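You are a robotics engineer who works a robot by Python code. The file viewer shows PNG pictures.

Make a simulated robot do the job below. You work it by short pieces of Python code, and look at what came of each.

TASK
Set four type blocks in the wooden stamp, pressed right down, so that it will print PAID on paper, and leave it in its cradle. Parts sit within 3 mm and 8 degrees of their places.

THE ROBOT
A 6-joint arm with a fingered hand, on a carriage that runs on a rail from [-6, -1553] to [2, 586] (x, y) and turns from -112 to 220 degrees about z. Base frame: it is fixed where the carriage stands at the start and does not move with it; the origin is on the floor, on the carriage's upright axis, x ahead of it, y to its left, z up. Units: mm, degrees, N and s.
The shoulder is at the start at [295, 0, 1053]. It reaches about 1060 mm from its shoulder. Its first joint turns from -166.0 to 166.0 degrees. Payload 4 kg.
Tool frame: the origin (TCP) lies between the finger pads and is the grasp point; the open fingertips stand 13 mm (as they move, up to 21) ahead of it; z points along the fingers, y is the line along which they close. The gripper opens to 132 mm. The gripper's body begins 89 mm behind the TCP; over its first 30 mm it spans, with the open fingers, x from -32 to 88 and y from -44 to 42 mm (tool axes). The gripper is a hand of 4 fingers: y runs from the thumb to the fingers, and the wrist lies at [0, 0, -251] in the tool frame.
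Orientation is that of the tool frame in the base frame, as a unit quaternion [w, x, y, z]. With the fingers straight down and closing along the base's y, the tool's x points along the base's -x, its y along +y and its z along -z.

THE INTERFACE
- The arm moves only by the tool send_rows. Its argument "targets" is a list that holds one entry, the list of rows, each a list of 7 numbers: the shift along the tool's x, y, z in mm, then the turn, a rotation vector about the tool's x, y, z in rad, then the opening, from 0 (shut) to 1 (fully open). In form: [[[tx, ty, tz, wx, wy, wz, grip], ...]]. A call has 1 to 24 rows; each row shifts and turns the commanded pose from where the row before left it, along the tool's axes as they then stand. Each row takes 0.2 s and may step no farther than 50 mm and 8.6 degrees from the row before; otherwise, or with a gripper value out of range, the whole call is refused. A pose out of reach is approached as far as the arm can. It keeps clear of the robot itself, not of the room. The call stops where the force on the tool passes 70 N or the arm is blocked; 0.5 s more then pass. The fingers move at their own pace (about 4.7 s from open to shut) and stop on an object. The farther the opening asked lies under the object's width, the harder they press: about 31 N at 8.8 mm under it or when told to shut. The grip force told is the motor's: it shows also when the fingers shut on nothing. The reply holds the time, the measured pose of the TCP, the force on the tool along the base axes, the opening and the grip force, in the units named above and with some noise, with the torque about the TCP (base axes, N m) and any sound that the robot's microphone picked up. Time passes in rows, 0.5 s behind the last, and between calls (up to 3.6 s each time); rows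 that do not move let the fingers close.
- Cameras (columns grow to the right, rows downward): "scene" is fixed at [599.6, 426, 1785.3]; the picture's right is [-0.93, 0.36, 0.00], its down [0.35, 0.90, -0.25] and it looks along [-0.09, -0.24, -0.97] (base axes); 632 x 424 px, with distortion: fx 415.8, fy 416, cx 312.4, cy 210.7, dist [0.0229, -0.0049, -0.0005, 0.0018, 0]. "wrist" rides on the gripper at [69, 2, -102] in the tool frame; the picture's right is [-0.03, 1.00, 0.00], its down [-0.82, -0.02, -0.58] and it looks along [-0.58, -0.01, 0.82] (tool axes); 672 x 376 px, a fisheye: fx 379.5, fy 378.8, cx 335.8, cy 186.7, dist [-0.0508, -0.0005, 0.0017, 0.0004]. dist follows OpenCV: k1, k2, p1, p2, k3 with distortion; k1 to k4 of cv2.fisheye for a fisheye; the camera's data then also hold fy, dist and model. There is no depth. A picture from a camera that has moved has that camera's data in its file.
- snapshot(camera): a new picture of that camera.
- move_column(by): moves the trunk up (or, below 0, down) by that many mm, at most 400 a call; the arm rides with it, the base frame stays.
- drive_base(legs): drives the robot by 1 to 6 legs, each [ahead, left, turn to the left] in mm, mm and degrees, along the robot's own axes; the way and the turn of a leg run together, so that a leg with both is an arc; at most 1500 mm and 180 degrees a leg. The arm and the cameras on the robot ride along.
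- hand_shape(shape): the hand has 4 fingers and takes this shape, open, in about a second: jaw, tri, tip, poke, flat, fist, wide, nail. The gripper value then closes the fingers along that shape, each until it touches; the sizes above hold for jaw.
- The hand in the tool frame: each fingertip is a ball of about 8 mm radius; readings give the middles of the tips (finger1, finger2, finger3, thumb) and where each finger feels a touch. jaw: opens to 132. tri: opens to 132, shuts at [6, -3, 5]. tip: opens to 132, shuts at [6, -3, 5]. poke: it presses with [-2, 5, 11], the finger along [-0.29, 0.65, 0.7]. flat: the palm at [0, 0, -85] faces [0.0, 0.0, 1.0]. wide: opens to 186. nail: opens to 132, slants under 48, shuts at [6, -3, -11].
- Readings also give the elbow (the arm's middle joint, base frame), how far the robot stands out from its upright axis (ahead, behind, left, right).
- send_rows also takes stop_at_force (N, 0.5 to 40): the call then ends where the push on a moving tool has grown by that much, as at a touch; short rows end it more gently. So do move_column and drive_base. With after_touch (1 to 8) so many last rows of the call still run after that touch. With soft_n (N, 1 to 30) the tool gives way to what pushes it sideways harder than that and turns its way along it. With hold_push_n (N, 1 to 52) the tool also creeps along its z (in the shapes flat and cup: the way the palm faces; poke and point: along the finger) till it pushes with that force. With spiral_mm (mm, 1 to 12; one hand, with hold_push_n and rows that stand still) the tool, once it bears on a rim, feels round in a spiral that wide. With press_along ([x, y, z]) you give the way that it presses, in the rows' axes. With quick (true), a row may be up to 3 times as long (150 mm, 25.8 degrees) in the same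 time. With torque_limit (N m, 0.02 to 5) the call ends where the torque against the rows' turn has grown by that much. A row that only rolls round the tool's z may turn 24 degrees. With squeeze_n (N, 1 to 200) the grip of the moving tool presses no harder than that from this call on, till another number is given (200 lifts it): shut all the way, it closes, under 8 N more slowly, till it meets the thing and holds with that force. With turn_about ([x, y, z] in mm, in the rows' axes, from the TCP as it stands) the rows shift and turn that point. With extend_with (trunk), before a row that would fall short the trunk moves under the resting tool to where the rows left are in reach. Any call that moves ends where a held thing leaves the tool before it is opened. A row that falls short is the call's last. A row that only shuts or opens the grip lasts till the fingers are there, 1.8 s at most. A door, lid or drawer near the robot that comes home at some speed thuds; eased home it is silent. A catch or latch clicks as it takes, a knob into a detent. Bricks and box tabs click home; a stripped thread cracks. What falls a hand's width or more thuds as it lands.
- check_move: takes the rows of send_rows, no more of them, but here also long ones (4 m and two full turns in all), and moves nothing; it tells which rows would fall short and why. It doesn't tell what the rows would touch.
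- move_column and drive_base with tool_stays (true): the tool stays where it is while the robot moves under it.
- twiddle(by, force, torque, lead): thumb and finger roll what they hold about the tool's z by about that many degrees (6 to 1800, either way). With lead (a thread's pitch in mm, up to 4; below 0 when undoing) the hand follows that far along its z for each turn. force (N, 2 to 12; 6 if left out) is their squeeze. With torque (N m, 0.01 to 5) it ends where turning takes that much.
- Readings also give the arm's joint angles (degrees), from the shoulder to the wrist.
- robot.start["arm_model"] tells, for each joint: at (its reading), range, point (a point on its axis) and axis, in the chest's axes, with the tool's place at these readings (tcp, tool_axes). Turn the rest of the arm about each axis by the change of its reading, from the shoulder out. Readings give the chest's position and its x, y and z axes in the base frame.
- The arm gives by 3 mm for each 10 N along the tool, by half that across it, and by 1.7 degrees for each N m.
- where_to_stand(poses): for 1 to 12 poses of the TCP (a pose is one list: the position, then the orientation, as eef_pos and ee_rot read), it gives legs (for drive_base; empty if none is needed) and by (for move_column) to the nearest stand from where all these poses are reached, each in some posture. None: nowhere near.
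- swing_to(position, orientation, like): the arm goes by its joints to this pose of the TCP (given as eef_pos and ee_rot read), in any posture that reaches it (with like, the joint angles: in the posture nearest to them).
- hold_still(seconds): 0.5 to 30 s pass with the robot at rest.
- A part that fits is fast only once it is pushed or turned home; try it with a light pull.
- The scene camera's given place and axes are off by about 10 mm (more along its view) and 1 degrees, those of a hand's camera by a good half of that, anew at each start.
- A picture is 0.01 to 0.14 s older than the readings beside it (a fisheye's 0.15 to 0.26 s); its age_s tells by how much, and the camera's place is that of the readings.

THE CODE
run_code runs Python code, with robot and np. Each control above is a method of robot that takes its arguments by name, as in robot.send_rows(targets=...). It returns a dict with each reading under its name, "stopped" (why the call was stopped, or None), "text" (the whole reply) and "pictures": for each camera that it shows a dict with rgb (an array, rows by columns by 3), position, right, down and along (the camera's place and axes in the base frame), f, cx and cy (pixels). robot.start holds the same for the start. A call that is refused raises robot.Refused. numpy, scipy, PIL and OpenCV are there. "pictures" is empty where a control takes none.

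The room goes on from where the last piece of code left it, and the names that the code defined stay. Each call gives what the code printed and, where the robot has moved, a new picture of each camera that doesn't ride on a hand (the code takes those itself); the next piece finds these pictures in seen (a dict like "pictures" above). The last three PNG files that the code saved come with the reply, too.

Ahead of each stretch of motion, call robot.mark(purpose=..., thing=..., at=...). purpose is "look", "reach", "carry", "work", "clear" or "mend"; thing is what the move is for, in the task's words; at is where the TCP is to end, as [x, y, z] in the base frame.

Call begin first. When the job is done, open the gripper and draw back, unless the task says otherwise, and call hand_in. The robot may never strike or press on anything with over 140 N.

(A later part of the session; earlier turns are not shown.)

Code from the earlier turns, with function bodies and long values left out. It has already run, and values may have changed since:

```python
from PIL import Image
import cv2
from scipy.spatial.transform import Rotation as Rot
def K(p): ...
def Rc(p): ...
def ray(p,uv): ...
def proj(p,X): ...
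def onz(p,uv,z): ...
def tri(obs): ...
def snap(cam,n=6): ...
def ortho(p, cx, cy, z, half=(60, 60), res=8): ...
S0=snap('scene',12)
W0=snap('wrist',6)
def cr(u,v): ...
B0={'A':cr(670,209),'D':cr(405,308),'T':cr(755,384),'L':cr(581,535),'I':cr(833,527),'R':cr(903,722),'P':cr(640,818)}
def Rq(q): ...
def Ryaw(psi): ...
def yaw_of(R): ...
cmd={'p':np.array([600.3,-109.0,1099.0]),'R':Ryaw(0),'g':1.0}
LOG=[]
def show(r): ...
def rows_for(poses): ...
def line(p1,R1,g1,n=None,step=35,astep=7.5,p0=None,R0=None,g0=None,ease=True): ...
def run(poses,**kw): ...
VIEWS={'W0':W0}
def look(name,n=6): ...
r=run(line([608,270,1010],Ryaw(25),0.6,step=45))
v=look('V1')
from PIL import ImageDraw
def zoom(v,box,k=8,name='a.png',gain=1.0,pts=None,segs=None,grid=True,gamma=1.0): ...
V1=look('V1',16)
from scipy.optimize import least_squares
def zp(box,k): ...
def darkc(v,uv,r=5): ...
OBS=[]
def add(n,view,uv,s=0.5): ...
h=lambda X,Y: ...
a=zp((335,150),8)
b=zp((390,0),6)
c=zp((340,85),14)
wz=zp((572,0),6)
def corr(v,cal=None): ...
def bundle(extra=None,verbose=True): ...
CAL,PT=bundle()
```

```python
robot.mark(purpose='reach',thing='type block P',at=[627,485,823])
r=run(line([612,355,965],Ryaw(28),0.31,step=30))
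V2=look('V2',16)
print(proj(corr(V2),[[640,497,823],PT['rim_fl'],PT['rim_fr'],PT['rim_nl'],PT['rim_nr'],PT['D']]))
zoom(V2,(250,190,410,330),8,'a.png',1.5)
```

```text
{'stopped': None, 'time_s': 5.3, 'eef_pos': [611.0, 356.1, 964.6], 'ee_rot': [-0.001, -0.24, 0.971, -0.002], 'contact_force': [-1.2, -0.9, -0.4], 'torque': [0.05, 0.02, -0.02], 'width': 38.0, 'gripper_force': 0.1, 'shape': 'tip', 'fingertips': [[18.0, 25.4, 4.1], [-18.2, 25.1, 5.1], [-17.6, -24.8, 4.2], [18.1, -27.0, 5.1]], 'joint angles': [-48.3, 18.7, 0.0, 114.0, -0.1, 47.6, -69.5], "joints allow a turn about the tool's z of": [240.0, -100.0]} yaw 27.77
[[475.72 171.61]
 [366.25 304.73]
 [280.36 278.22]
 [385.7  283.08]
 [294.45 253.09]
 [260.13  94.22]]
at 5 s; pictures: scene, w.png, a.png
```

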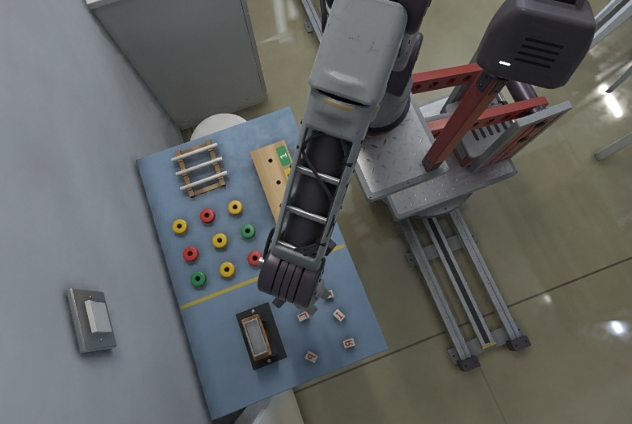

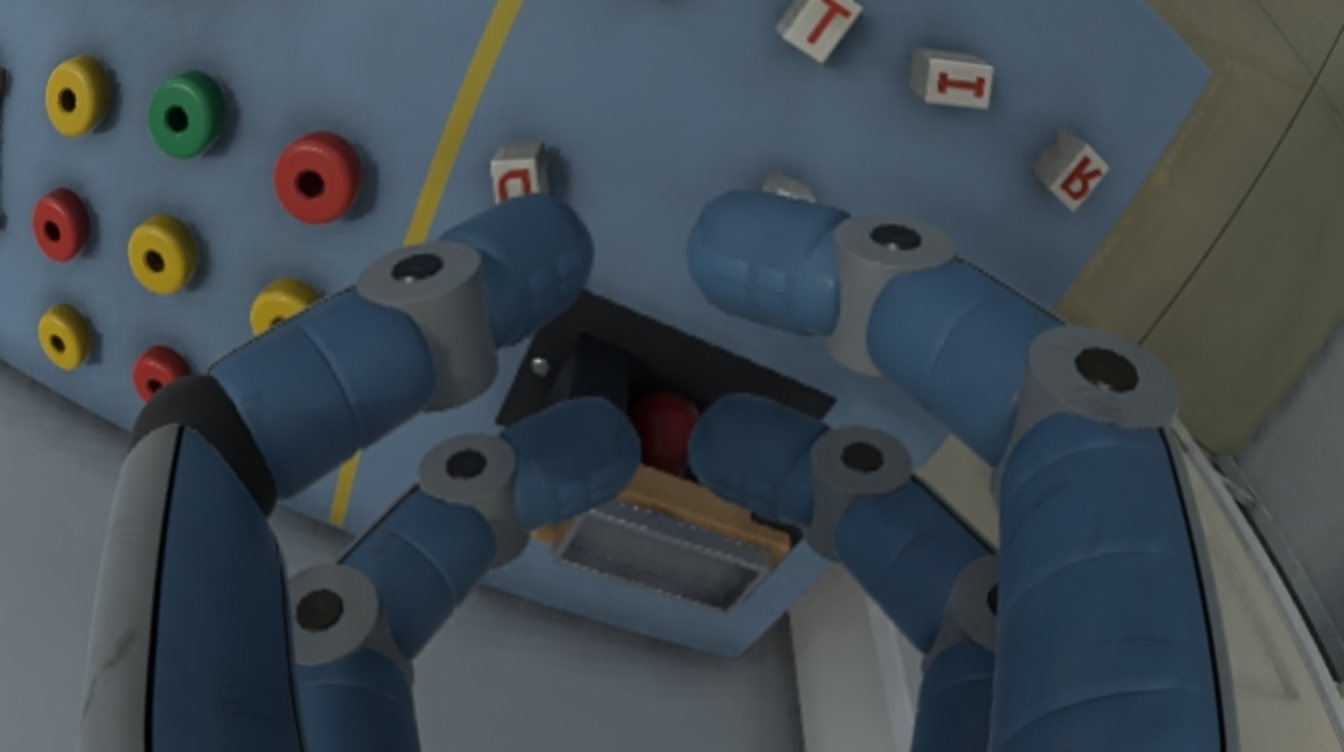

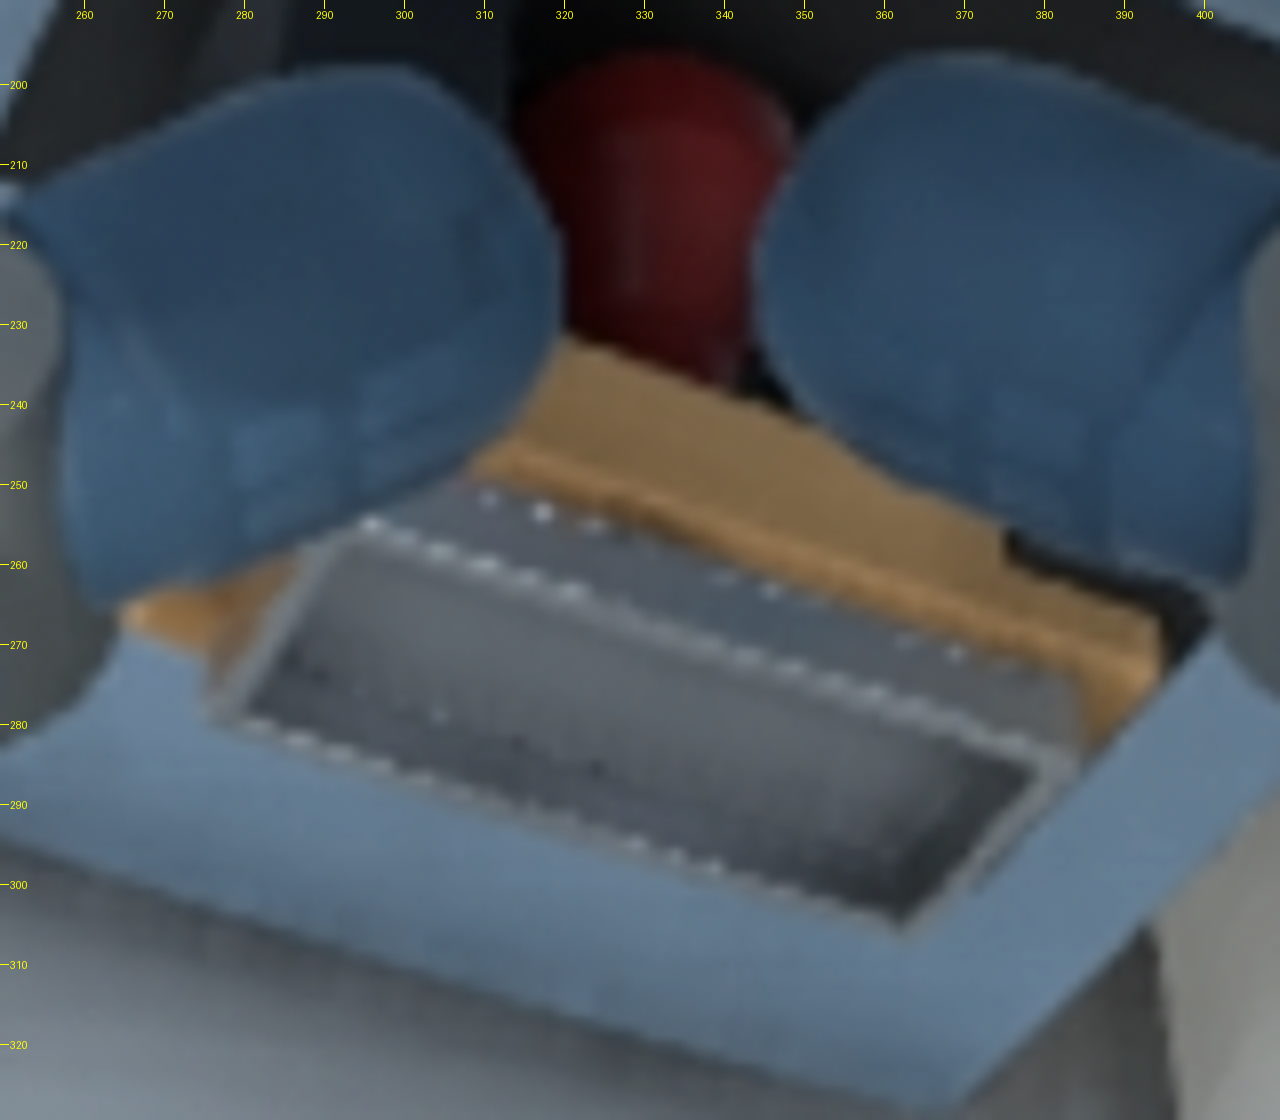

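```python
r=robot.hold_still(seconds=0.5); show(r); print(r['text'])
V2b=look('V2b',4)
```

```text
{'stopped': None, 'time_s': 5.8, 'eef_pos': [610.9, 355.8, 964.6], 'ee_rot': [-0.001, -0.24, 0.971, -0.001], 'contact_force': [-0.4, 1.0, -0.5], 'mean force': [0.21, 0.34, -0.48], 'torque': [0.03, 0.01, 0.04], 'width': 41.3, 'gripper_force': 0.1, 'shape': 'tip', 'fingertips': [[18.1, 28.3, 5.1], [-17.6, 27.9, 5.1], [-17.9, -27.8, 4.7], [17.8, -28.8, 4.6]], 'joint angles': [-48.2, 18.6, 0.0, 114.0, 0.0, 47.5, -69.5]} yaw 27.77
time_s: 5.8
eef_pos: [610.9, 355.8, 964.6]
ee_rot: [-0.001, -0.24, 0.971, -0.001]
contact_force: [-0.4, 1.0, -0.5]
mean force: [0.21, 0.34, -0.48]
torque: [0.03, 0.01, 0.04]
width: 41.3
gripper_force: 0.1
shape: tip
fingertips: [[18.1, 28.3, 5.1], [-17.6, 27.9, 5.1], [-17.9, -27.8, 4.7], [17.8, -28.8, 4.6]]
joint angles: [-48.2, 18.6, 0.0, 114.0, 0.0, 47.5, -69.5]
elbow: [410.6, 128.6, 1442.2]
trunk travel left (down, up): [-369.0, 260.0]
robot x, y, heading: [2.2, -1.5, 0.1]
stands out: [675.0, 300.0, 817.0, 1784.0]
chest position: [295.4, 0.4, 1053.4]
chest axes: [[1.0, 0.0, 0.0], [0.0, 1.0, 0.0], [0.0, 0.0, 1.0]]
at 6 s; pictures: scene, w.png
```

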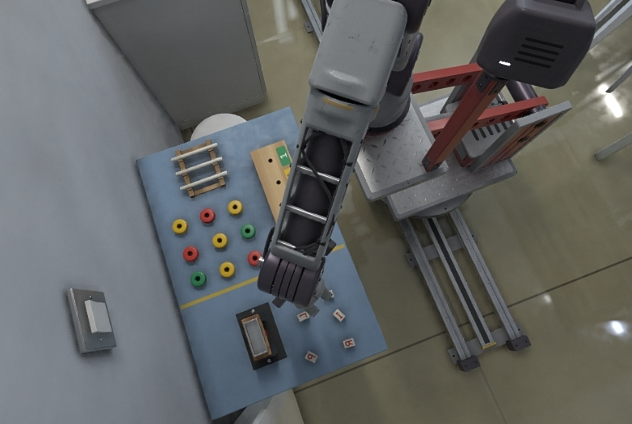

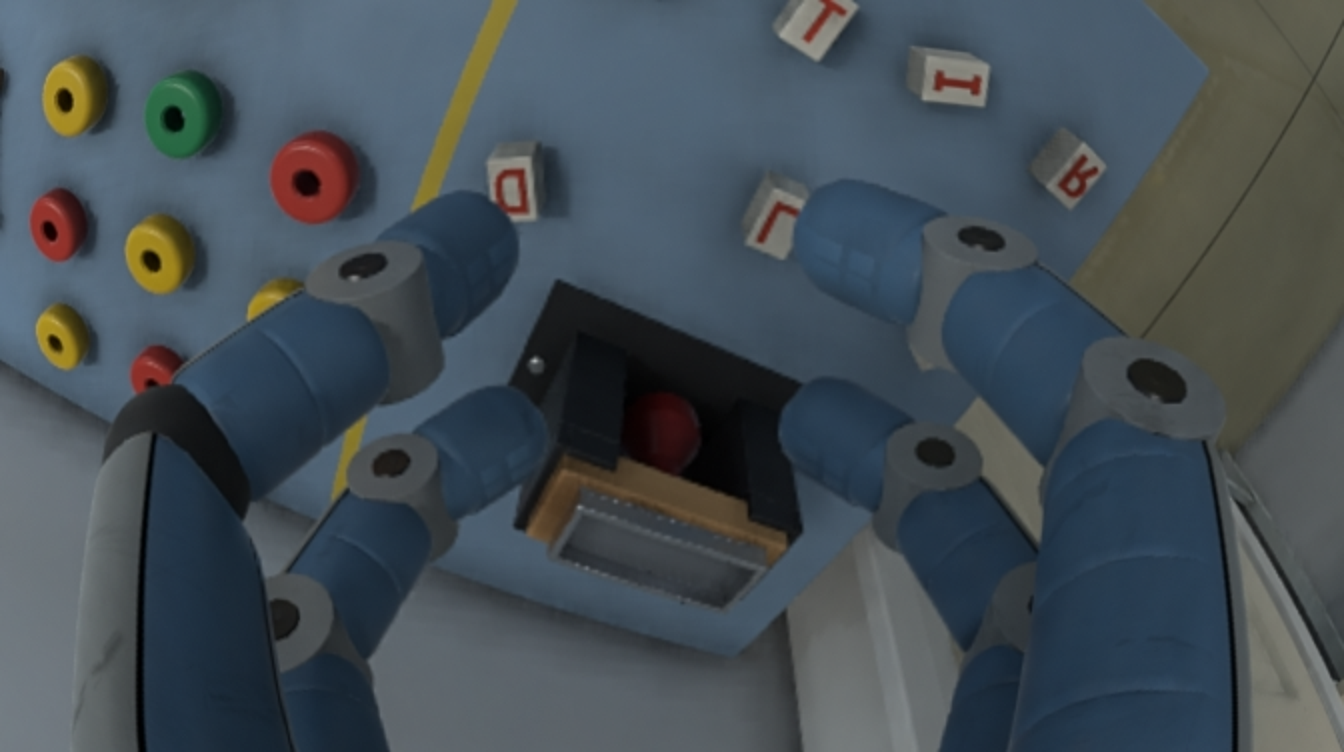

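```python
V2=look('V2',16)
def tool_of(v):
    # tool pose implied by the camera's given pose
    R=Rc(v); U,_,Vt=np.linalg.svd(R); R=U@Vt
    Rt=R@MR.T; return v['position']-Rt@MP,Rt
for v,r in [(W0,robot.start),(V1,V1['r']),(V2,V2['r'])]:
    Rt=Rq(r['ee_rot']); print(Rt.inv().apply(v['position']-r['eef_pos']),np.round(Rt.inv().as_matrix()@Rc(v),4).T.tolist())
ps=[robot.snapshot(camera='wrist')['pictures']['wrist'] for i in range(4)]
for p in ps: print(p['position'],p['right'].tolist(),p['age_s'])
def ball(v,C,r=8):
    d=C-v['position']; D=np.linalg.norm(d); d/=D; a=np.cross(d,[0,0,1.]); a/=np.linalg.norm(a); b=np.cross(d,a); t=np.linspace(0,2*np.pi,40)
    return proj(v,C+r/np.sqrt(1-(r/D)**2)*(np.outer(np.cos(t),a)+np.outer(np.sin(t),b)))
r=V2['r']; Rt=Rq(r['ee_rot'])
segs=[ball(corr(V2),r['eef_pos']+Rt.apply(t)) for t in [[18,28.5,5],[-18,28.5,5],[-18,-28.5,5],[18,-28.5,5]]]
zoom(V2,(170,70,510,280),4,'a.png',1.4,segs=segs)
zoom(V2,(250,190,410,330),8,'b.png',1.5)
zoom(V2,(360,0,570,140),6,'c.png',1.3)
```

```text
[  71.2     2.   -101.66] [[-0.0245, 0.9997, 0.0003], [-0.8154, -0.0198, -0.5786], [-0.5784, -0.0143, 0.8155]]
[  68.74    1.86 -102.24] [[-0.0243, 0.9998, -0.0022], [-0.8168, -0.0212, -0.5765], [-0.5765, -0.0123, 0.817]]
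[  68.8     1.02 -102.54] [[-0.0253, 0.9996, -0.0015], [-0.8156, -0.0214, -0.5782], [-0.5781, -0.0134, 0.8158]]
[ 549.7  324.9 1067.3] [-0.4433, 0.8963, -0.0] 0.209
[ 549.7  324.9 1067.3] [-0.4433, 0.8963, -0.0] 0.209
[ 549.7  324.9 1067.3] [-0.4433, 0.8963, -0.0] 0.209
[ 549.7  324.9 1067.3] [-0.4433, 0.8963, -0.0] 0.209
at 6 s; pictures: a.png, b.png, c.png
```

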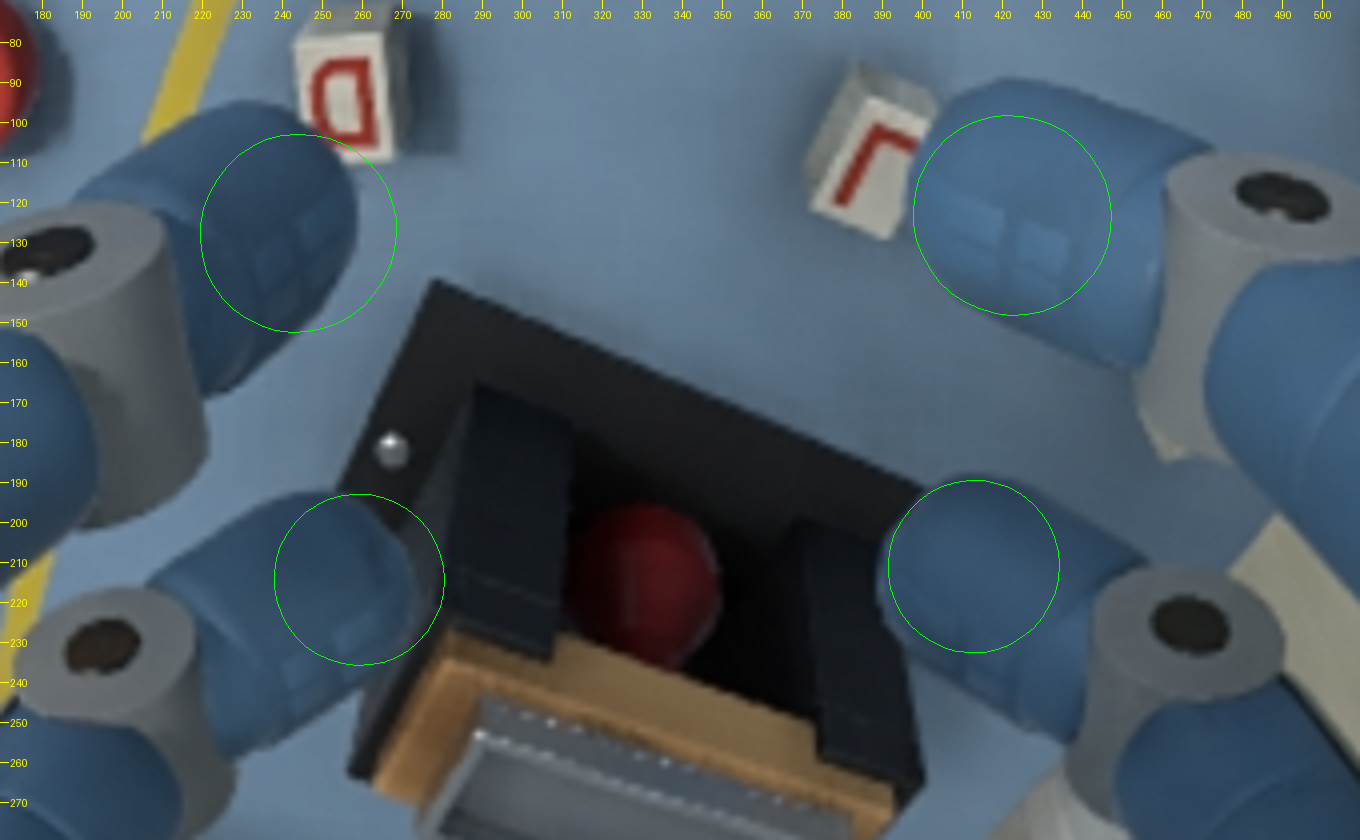

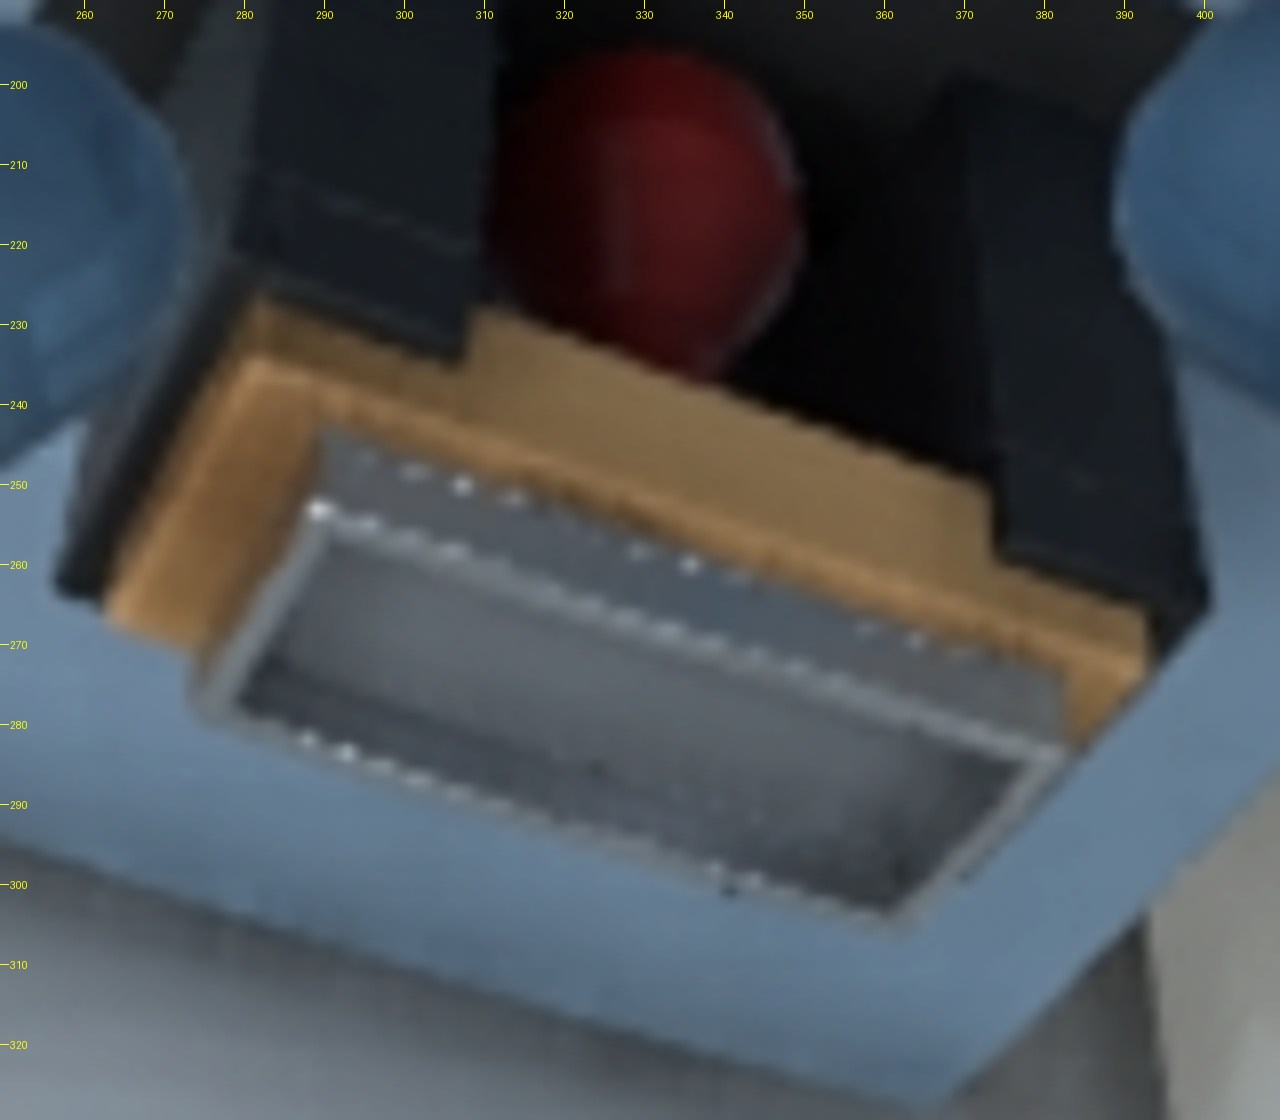

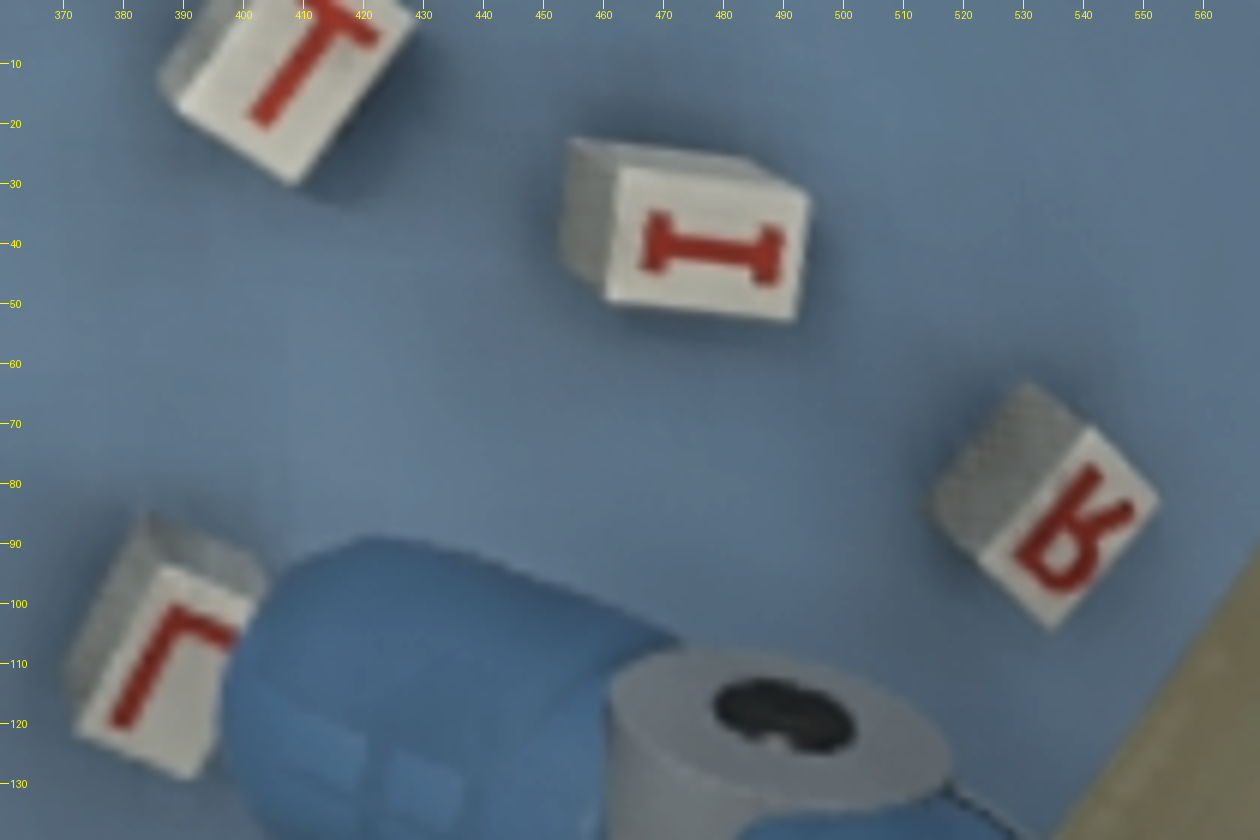

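```python
MP=np.array([68.9,1.7,-102.2]); MR=np.array([[-0.0247,0.9997,-0.0003],[-0.8159,-0.0203,-0.5778],[-0.5777,-0.0139,0.8161]]).T
U,_,Vt=np.linalg.svd(MR); MR=U@Vt
def toolcam(v,cal=None):
    q=dict(v); q['position']=MP.copy(); q['right'],q['down'],q['along']=MR.T; return corr(q,cal)
def screw(v,uv,r):
    k=8; u,w=int(uv[0]),int(uv[1]); a=v['rgb'][w-r:w+r,u-r:u+r]; g=cv2.resize(a,None,fx=k,fy=k,interpolation=cv2.INTER_CUBIC).astype(float).max(2)
    lo=np.median(g[r*k-12:r*k+4,r*k-12:r*k+12]); hi=np.percentile(g,75)
    n,lab=cv2.connectedComponents((g<(lo+hi)/2).astype(np.uint8)); m=(lab==lab[r*k-8,r*k]).astype(np.uint8)
    c=cv2.convexHull(max(cv2.findContours(m,0,1)[0],key=len)); M=cv2.moments(c)
    f=lambda X,Y:(u-r+(X+.5)/k-.5,w-r+(Y+.5)/k-.5)
    return np.array(f(M['m10']/M['m00'],M['m01']/M['m00'])),[f(*p[0]) for p in np.r_[c,c[:1]]]
SC={}
for nm,v,d in [('W0',W0,{'d1':(1160,264),'d2':(1092,464),'d3':(243,481),'dt':(163,288),'m1':(1225,404)}),('V1',V1,{'d1':(1084,253),'d2':(1023,460),'d3':(309,474),'dt':(264,281),'m1':(1225,404)}),('V2',V2,{'d1':(981,238),'d2':(935,452),'d3':(391,463),'dt':(363,265),'m1':(1157,381),'m3':(282,619)})]:
    segs=[]
    for k_,uv in d.items():
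        c,sg=screw(v,h(*uv),17 if k_=='m1' else 14); SC[nm,k_]=c; segs.append(sg)
    print(nm,{k_:SC[nm,k_] for k_ in d})
    zoom(v,(0,0,672,376),2,nm+'.png',1.3,segs=segs,grid=False)
    tc=toolcam(v,np.zeros(12)); t2=dict(tc); t2['position']=tc['position']+[36,0,0]
    X=tri([(tc,SC[nm,'d1']),(t2,SC[nm,'d2'])]); print(X)
    def onx(tc,uv,x): d_=ray(tc,uv); return tc['position']+d_*(x-tc['position'][0])/d_[0]
    print('d3',onx(tc,SC[nm,'d3'],X[0][0]-36),'m1',onx(tc,SC[nm,'m1'],X[0][0]),'dt',onx(tc,SC[nm,'dt'],X[0][0]))
```

```text
W0 {'d1': array([580.  , 131.57]), 'd2': array([545.9 , 231.92]), 'd3': array([121.83, 239.33]), 'dt': array([ 81.24, 143.9 ]), 'm1': array([612.42, 201.44])}
(array([ 30.63,  66.81, -24.6 ]), [np.float64(0.02133778923712693), np.float64(0.021337789237109103)])
d3 [ -5.37 -70.01 -24.62] m1 [ 30.63  56.45 -55.23] dt [ 30.63 -70.49 -24.86]
V1 {'d1': array([541.87, 126.32]), 'd2': array([511.54, 230.36]), 'd3': array([154.71, 236.54]), 'dt': array([131.95, 139.78]), 'm1': array([612.49, 201.41])}
(array([ 30.6 ,  54.47, -22.66]), [np.float64(0.05837352805619307), np.float64(0.05837352805620751)])
d3 [ -5.4  -57.56 -22.62] m1 [ 30.6   56.53 -55.18] dt [ 30.6  -51.53 -25.38]
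V2 {'d1': array([490.39, 118.85]), 'd2': array([467.3 , 225.97]), 'd3': array([195.21, 231.31]), 'dt': array([181.19, 132.74]), 'm1': array([578.1 , 190.07]), 'm3': array([135.67, 308.8 ])}
(array([ 30.54,  40.14, -19.38]), [np.float64(0.06012238445891605), np.float64(0.06012238445892554)])
d3 [ -5.46 -43.81 -19.65] m1 [ 30.54  49.23 -50.88] dt [ 30.54 -37.43 -23.55]
at 6 s; pictures: W0.png, V1.png, V2.png
```

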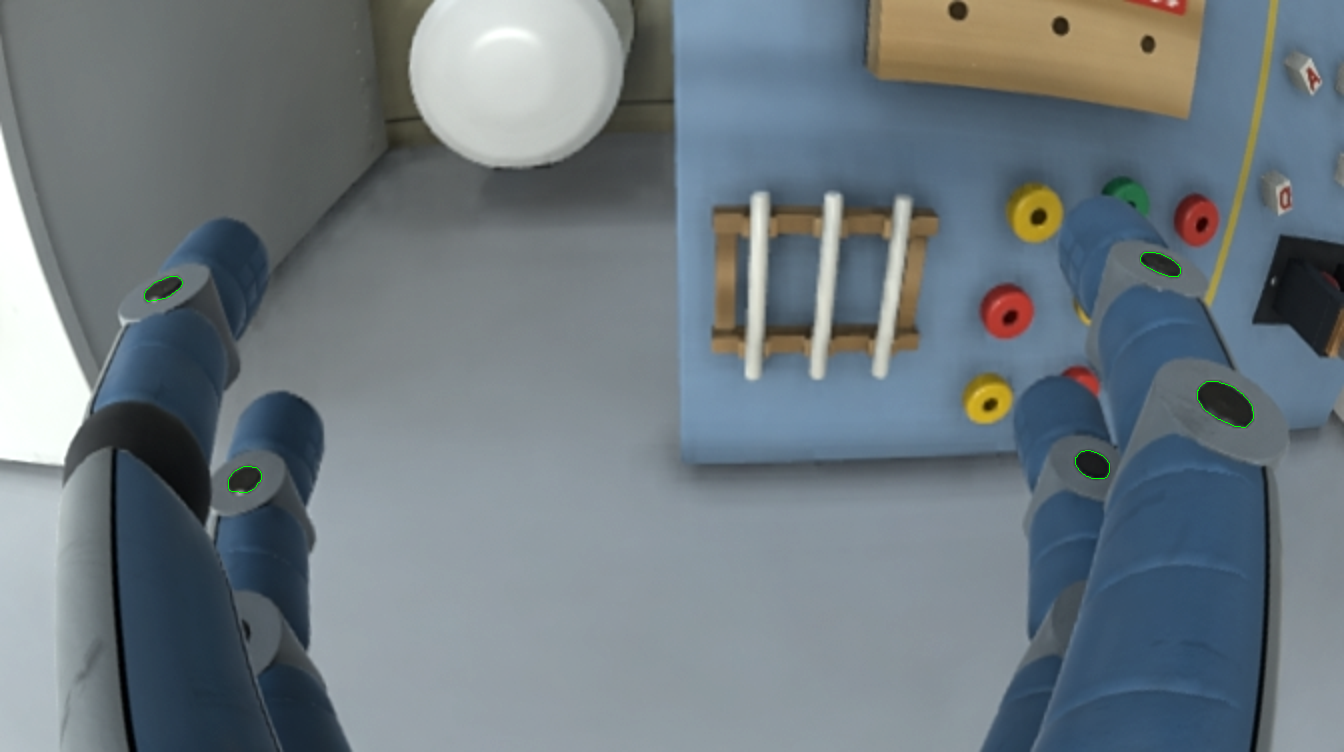

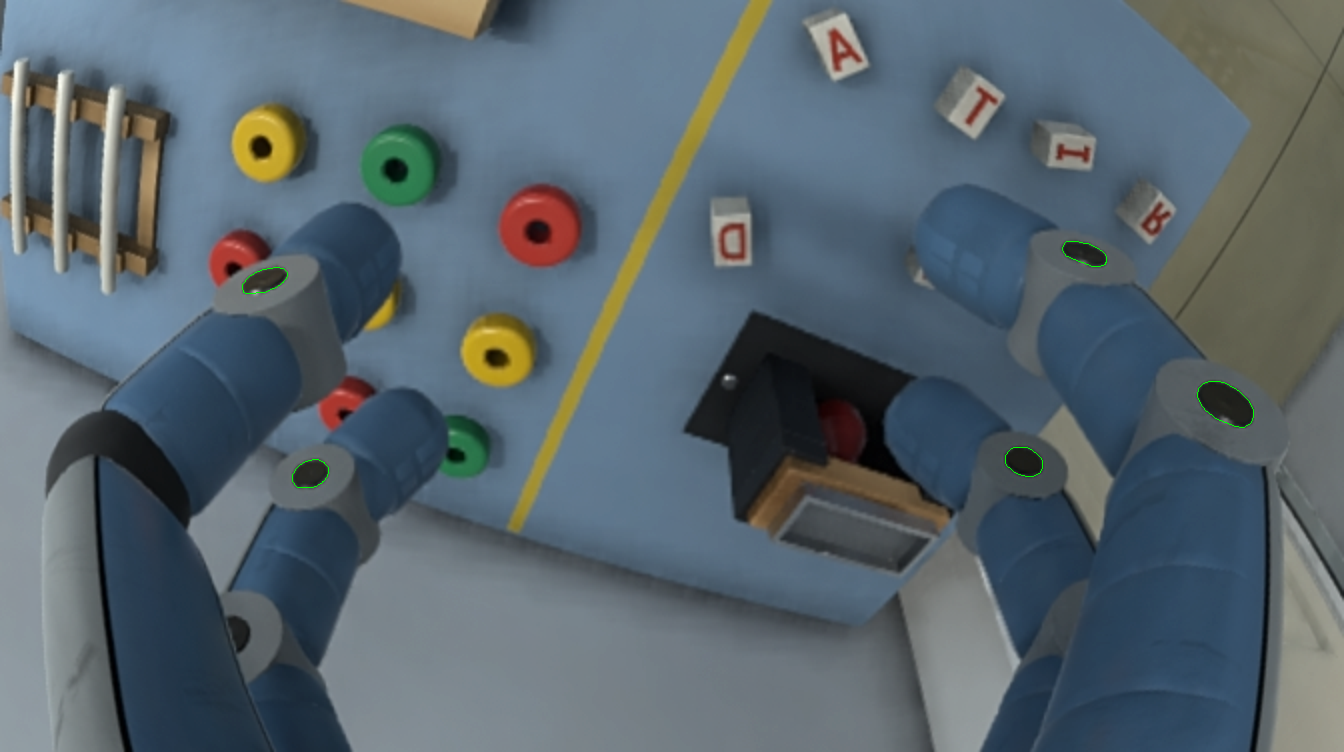

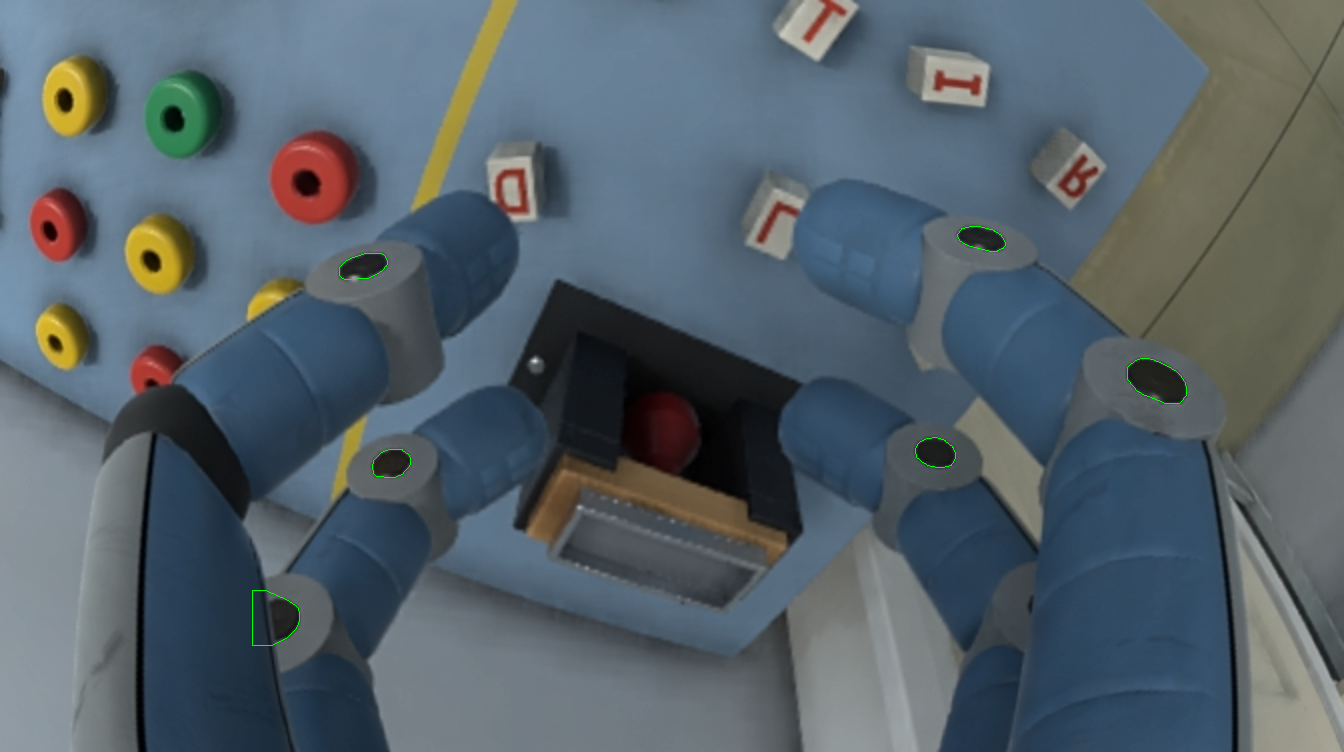

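```python
for n,uv,r_ in [('y1',(65,100),7),('g1',(173,118),8),('r2',(306,182),9),('y3',(150,261),8),('r1',(49,230),6),('g2x',(55,343),5)]:
    c_=darkc(V2,h(*uv),r_); print(n,c_,onz(corr(V2),c_,819))
    if n in('y1','g1','r2'): add(n,'V2',c_,.8)
    if n=='r1': add(n,'V2',c_,.8)
    if n=='g2x': add('y2','V2',c_,.8)
a=zp((250,190),8); b=zp((360,0),6); c=zp((170,70),4)
for n,uv in [('rim_fr',(218,708)),('rim_nr',(320,515)),('rim_nl',(1052,755)),('rim_fl',(897,922))]: add(n,'V2',a(*uv),.7)
add('pl_nr','V2',c(434,279),.7); add('scr_r','V2',c(392,450),.7)
add('I','V2',b(*np.mean([(621,166),(811,194),(795,321),(606,298)],0)))
add('R','V2',b(*np.mean([(1091,426),(1161,498),(1051,631),(978,560)],0)))
add('D','V2',c(*np.mean([(296,38),(387,30),(396,158),(306,166)],0)),.7)
add('c_nl','V2',h(1209,72),.8); add('c_fl','V2',h(735,657),.8)
OBS[:]=[o for o in OBS if not(o[1]=='S0' and o[0].startswith('rim'))]
DP={}
def cv_(name,cal=None,dp=None):
    v=corr(VIEWS[name],cal); dp=DP.get(name,np.zeros(6)) if dp is None else dp
    q=dict(v); q['position']=v['position']+dp[:3]; q['right'],q['down'],q['along']=(Rot.from_rotvec(np.radians(dp[3:])).as_matrix()@Rc(v)).T; return q
def onx(tc,uv,x): d_=ray(tc,uv); return tc['position']+d_*(x-tc['position'][0])/d_[0]
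XS=None
def handres(cal):
    tc=toolcam(W0,cal); t2=dict(tc); t2['position']=tc['position']+[36,0,0]; out=[]; xs=[]
    for nm in('W0','V1','V2'):
        X=tri([(tc,SC[nm,'d1']),(t2,SC[nm,'d2'])])[0]; xs.append(X[0])
        out+=list((proj(tc,X)[0]-SC[nm,'d1'])/.3)+list((proj(t2,X)[0]-SC[nm,'d2'])/.3)+list((proj(t2,X*[1,-1,1])[0]-SC[nm,'d3'])/.6)
    if XS is not None: out.append((np.mean(xs)-XS)/0.4)
    return np.array(out)
GROUPS=[['A','T','I','R','D','P','L'],['y1','g1','r2','y3','g2','r1','y2'],['rim_fr','rim_nr','rim_nl','rim_fl'],['c_nl','c_fl','c_fr']]
def bundle(verbose=True):
    global CAL,PT
    names=sorted({o[0] for o in OBS if sum(p[0]==o[0] for p in OBS)>1})
    X0=np.array([tri([(cv_(o[1]),o[2]) for o in OBS if o[0]==n])[0] for n in names])
    ob=[o for o in OBS if o[0] in names]; vn=sorted({o[1] for o in ob}); nv=len(vn)
    sg=np.array([[2,1,.5,.1,.1,.1] if k=='W0' else [.5,.5,.3,.1,.1,.1] for k in vn])
    idx={k:[j for j,o in enumerate(ob) if o[1]==k] for k in vn}; pi=np.array([names.index(o[0]) for o in ob]); UV=np.array([o[2] for o in ob]); SG=np.array([o[3] for o in ob])[:,None]
    def res(x):
        cal=x[:12]; dp=x[12:12+6*nv].reshape(-1,6); PP=x[12+6*nv:].reshape(-1,3); P=dict(zip(names,PP)); uv=np.zeros_like(UV)
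        for i,k in enumerate(vn): uv[idx[k]]=proj(cv_(k,cal,dp[i]),PP[pi[idx[k]]])
        r=[((uv-UV)/SG).ravel(),cal/np.array([3,3,4,.4,.4,.4,6,6,10,.7,.7,.7]),(dp/sg).ravel(),handres(cal)]
        for grp in GROUPS:
            z=np.array([P[n][2] for n in grp if n in P]); r.append((z-z.mean())/0.2)
        return np.concatenate(r)
    s=least_squares(res,np.r_[CAL,np.zeros(6*nv),X0.ravel()],loss='soft_l1',f_scale=1.5)
    sd=np.sqrt(np.diag(np.linalg.inv(s.jac.T@s.jac)))
    CAL=s.x[:12]; PT=dict(zip(names,s.x[12+6*nv:].reshape(-1,3))); DP.update(dict(zip(vn,s.x[12:12+6*nv].reshape(-1,6))))
    print('cal',CAL,'\nsd',sd[:12],'cost',s.cost,'cam in tool',toolcam(W0)['position']); print(DP)
    if verbose:
        for i,n in enumerate(names): print(n,PT[n],sd[12+6*nv+3*i:15+6*nv+3*i],[(o[1],np.round(s.fun[2*j:2*j+2]*o[3],1).tolist()) for j,o in enumerate(ob) if o[0]==n])
bundle()
zoom(V2,(140,105,240,215),10,'a.png',1.6)
zoom(V2,(425,200,505,290),12,'b.png',1.6)
zoom(V2,(165,205,245,295),12,'c.png',1.6)
```

```text
y1 (np.float64(32.187178116117416), np.float64(49.799819885740014)) [691.55 105.62 819.  ]
g1 (np.float64(86.51829371100995), np.float64(59.1092564491654)) [681.94 172.71 819.  ]
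r2 (np.float64(153.11049381397035), np.float64(91.08173251565205)) [687.39 240.76 819.  ]
y3 (np.float64(75.4458525345622), np.float64(129.9703341013825)) [752.41 169.85 819.  ]
r1 (np.float64(24.46948873007147), np.float64(114.95327102803738)) [761.84  99.48 819.  ]
g2x (np.float64(27.142958244869078), np.float64(171.0196744515216)) [832.59 100.29 819.  ]
cal [ 1.86 -1.49 -0.11 -0.25 -0.08  0.03 -1.86 -1.85 -8.84  0.02 -0.49 -0.02] 
sd [0.35 2.97 3.77 0.18 0.14 0.06 5.22 5.2  5.22 0.33 0.33 0.19] cost 12.412486118720432 cam in tool [  70.14    3.59 -101.43]
{'S0': array([ 0.01, -0.01,  0.01, -0.  , -0.01,  0.  ]), 'V1': array([ 0.21, -0.47, -0.1 , -0.11, -0.07, -0.12]), 'V2': array([-0.23,  0.33,  0.05,  0.01,  0.08,  0.08]), 'W0': array([ 0.2 ,  0.47,  0.1 ,  0.07, -0.02,  0.  ])}
A [562.61 320.16 825.35] [2.99 1.71 4.24] [('V1', [0.1, -0.0]), ('S0', [-0.1, 0.0]), ('W0', [-0.1, 0.0])]
D [655.41 318.48 825.33] [3.31 1.7  4.23] [('V1', [0.0, -0.3]), ('S0', [0.0, -0.2]), ('W0', [0.2, 0.2]), ('V2', [-0.0, 0.4])]
I [550.31 434.2  825.35] [2.93 2.2  4.24] [('V1', [-0.3, -0.1]), ('S0', [0.1, -0.0]), ('V2', [0.2, 0.1])]
R [552.5  497.39 825.35] [2.95 2.59 4.24] [('V1', [-0.4, 0.1]), ('S0', [-0.1, -0.0]), ('V2', [0.3, -0.1])]
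T [556.83 383.08 825.34] [2.98 1.99 4.24] [('V1', [-0.0, 0.1]), ('S0', [0.1, -0.1])]
c_fl [887.35 536.67 806.63] [4.75 3.15 4.55] [('S0', [-0.2, 0.1]), ('V1', [0.9, 0.6]), ('V2', [-0.6, -0.7])]
c_fr [ 884.88 -106.26  806.63] [4.51 1.77 4.55] [('S0', [0.2, -0.2]), ('W0', [0.1, 0.2])]
c_nl [474.83 539.6  806.64] [2.9  3.01 4.55] [('S0', [0.4, 0.1]), ('V1', [-0.3, 0.6]), ('V2', [0.1, -0.4])]
g1 [680.5  174.55 821.07] [3.41 1.43 4.17] [('S0', [0.0, 0.1]), ('V1', [0.1, -0.2]), ('V2', [-0.2, 0.1])]
g2 [824.99 239.54 821.07] [4.1  1.73 4.17] [('S0', [0.0, 0.0]), ('V1', [-0.1, 0.0])]
h1 [570.18  33.28 841.7 ] [3.19 1.41 4.67] [('S0', [-0.1, 0.0]), ('W0', [0.0, -0.1])]
h2 [570.51  93.3  840.78] [3.16 1.51 4.52] [('S0', [0.1, -0.0]), ('W0', [-0.0, 0.1])]
h3 [570.75 153.22 840.19] [3.14 1.62 4.46] [('S0', [0.0, -0.0]), ('W0', [-0.0, 0.0])]
pl_fr [770.56 347.3  808.09] [3.97 2.09 4.63] [('S0', [-0.2, 0.0]), ('V1', [-0.0, -0.1]), ('W0', [0.2, 0.1])]
pl_nr [691.85 347.56 806.7 ] [3.56 1.89 4.53] [('S0', [-0.0, -0.1]), ('V1', [-0.3, 0.2]), ('W0', [0.2, -0.0]), ('V2', [0.2, -0.2])]
r1 [759.95 101.92 821.07] [3.74 1.47 4.17] [('S0', [0.0, 0.1]), ('W0', [-0.1, -0.3]), ('V2', [-0.1, 0.2])]
r2 [685.61 242.25 821.07] [3.42 1.53 4.17] [('S0', [-0.0, -0.0]), ('W0', [-0.0, -0.0]), ('V1', [0.1, 0.0]), ('V2', [-0.1, -0.0])]
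rim_fl [745.52 445.9  895.17] [3.96 2.51 4.21] [('V1', [0.0, -0.1]), ('V2', [-0.0, 0.1])]
rim_fr [745.01 378.11 895.16] [3.91 2.01 4.21] [('V1', [0.2, -0.3]), ('V2', [-0.2, 0.3])]
rim_nl [717.58 445.93 895.17] [3.75 2.49 4.21] [('V1', [0.1, 0.3]), ('V2', [-0.1, -0.3])]
rim_nr [717.54 377.25 895.18] [3.71 1.98 4.21] [('V1', [-0.3, 0.1]), ('V2', [0.2, -0.1])]
scr_r [730.33 353.96 811.65] [3.85 1.96 4.72] [('S0', [0.0, -0.2]), ('V1', [-0.1, 0.2]), ('V2', [0.2, -0.1])]
y1 [690.23 107.77 821.06] [3.45 1.38 4.16] [('S0', [-0.0, 0.2]), ('W0', [0.1, -0.0]), ('V1', [-0.1, -0.3]), ('V2', [-0.2, 0.2])]
y2 [829.71 103.44 821.08] [4.04 1.53 4.17] [('S0', [-0.1, -0.1]), ('W0', [-0.0, -0.2]), ('V2', [0.2, 0.0])]
y3 [755.46 243.81 821.07] [3.76 1.66 4.17] [('S0', [-0.0, 0.0]), ('V1', [-0.0, -0.0])]
at 6 s; pictures: a.png, b.png, c.png
```

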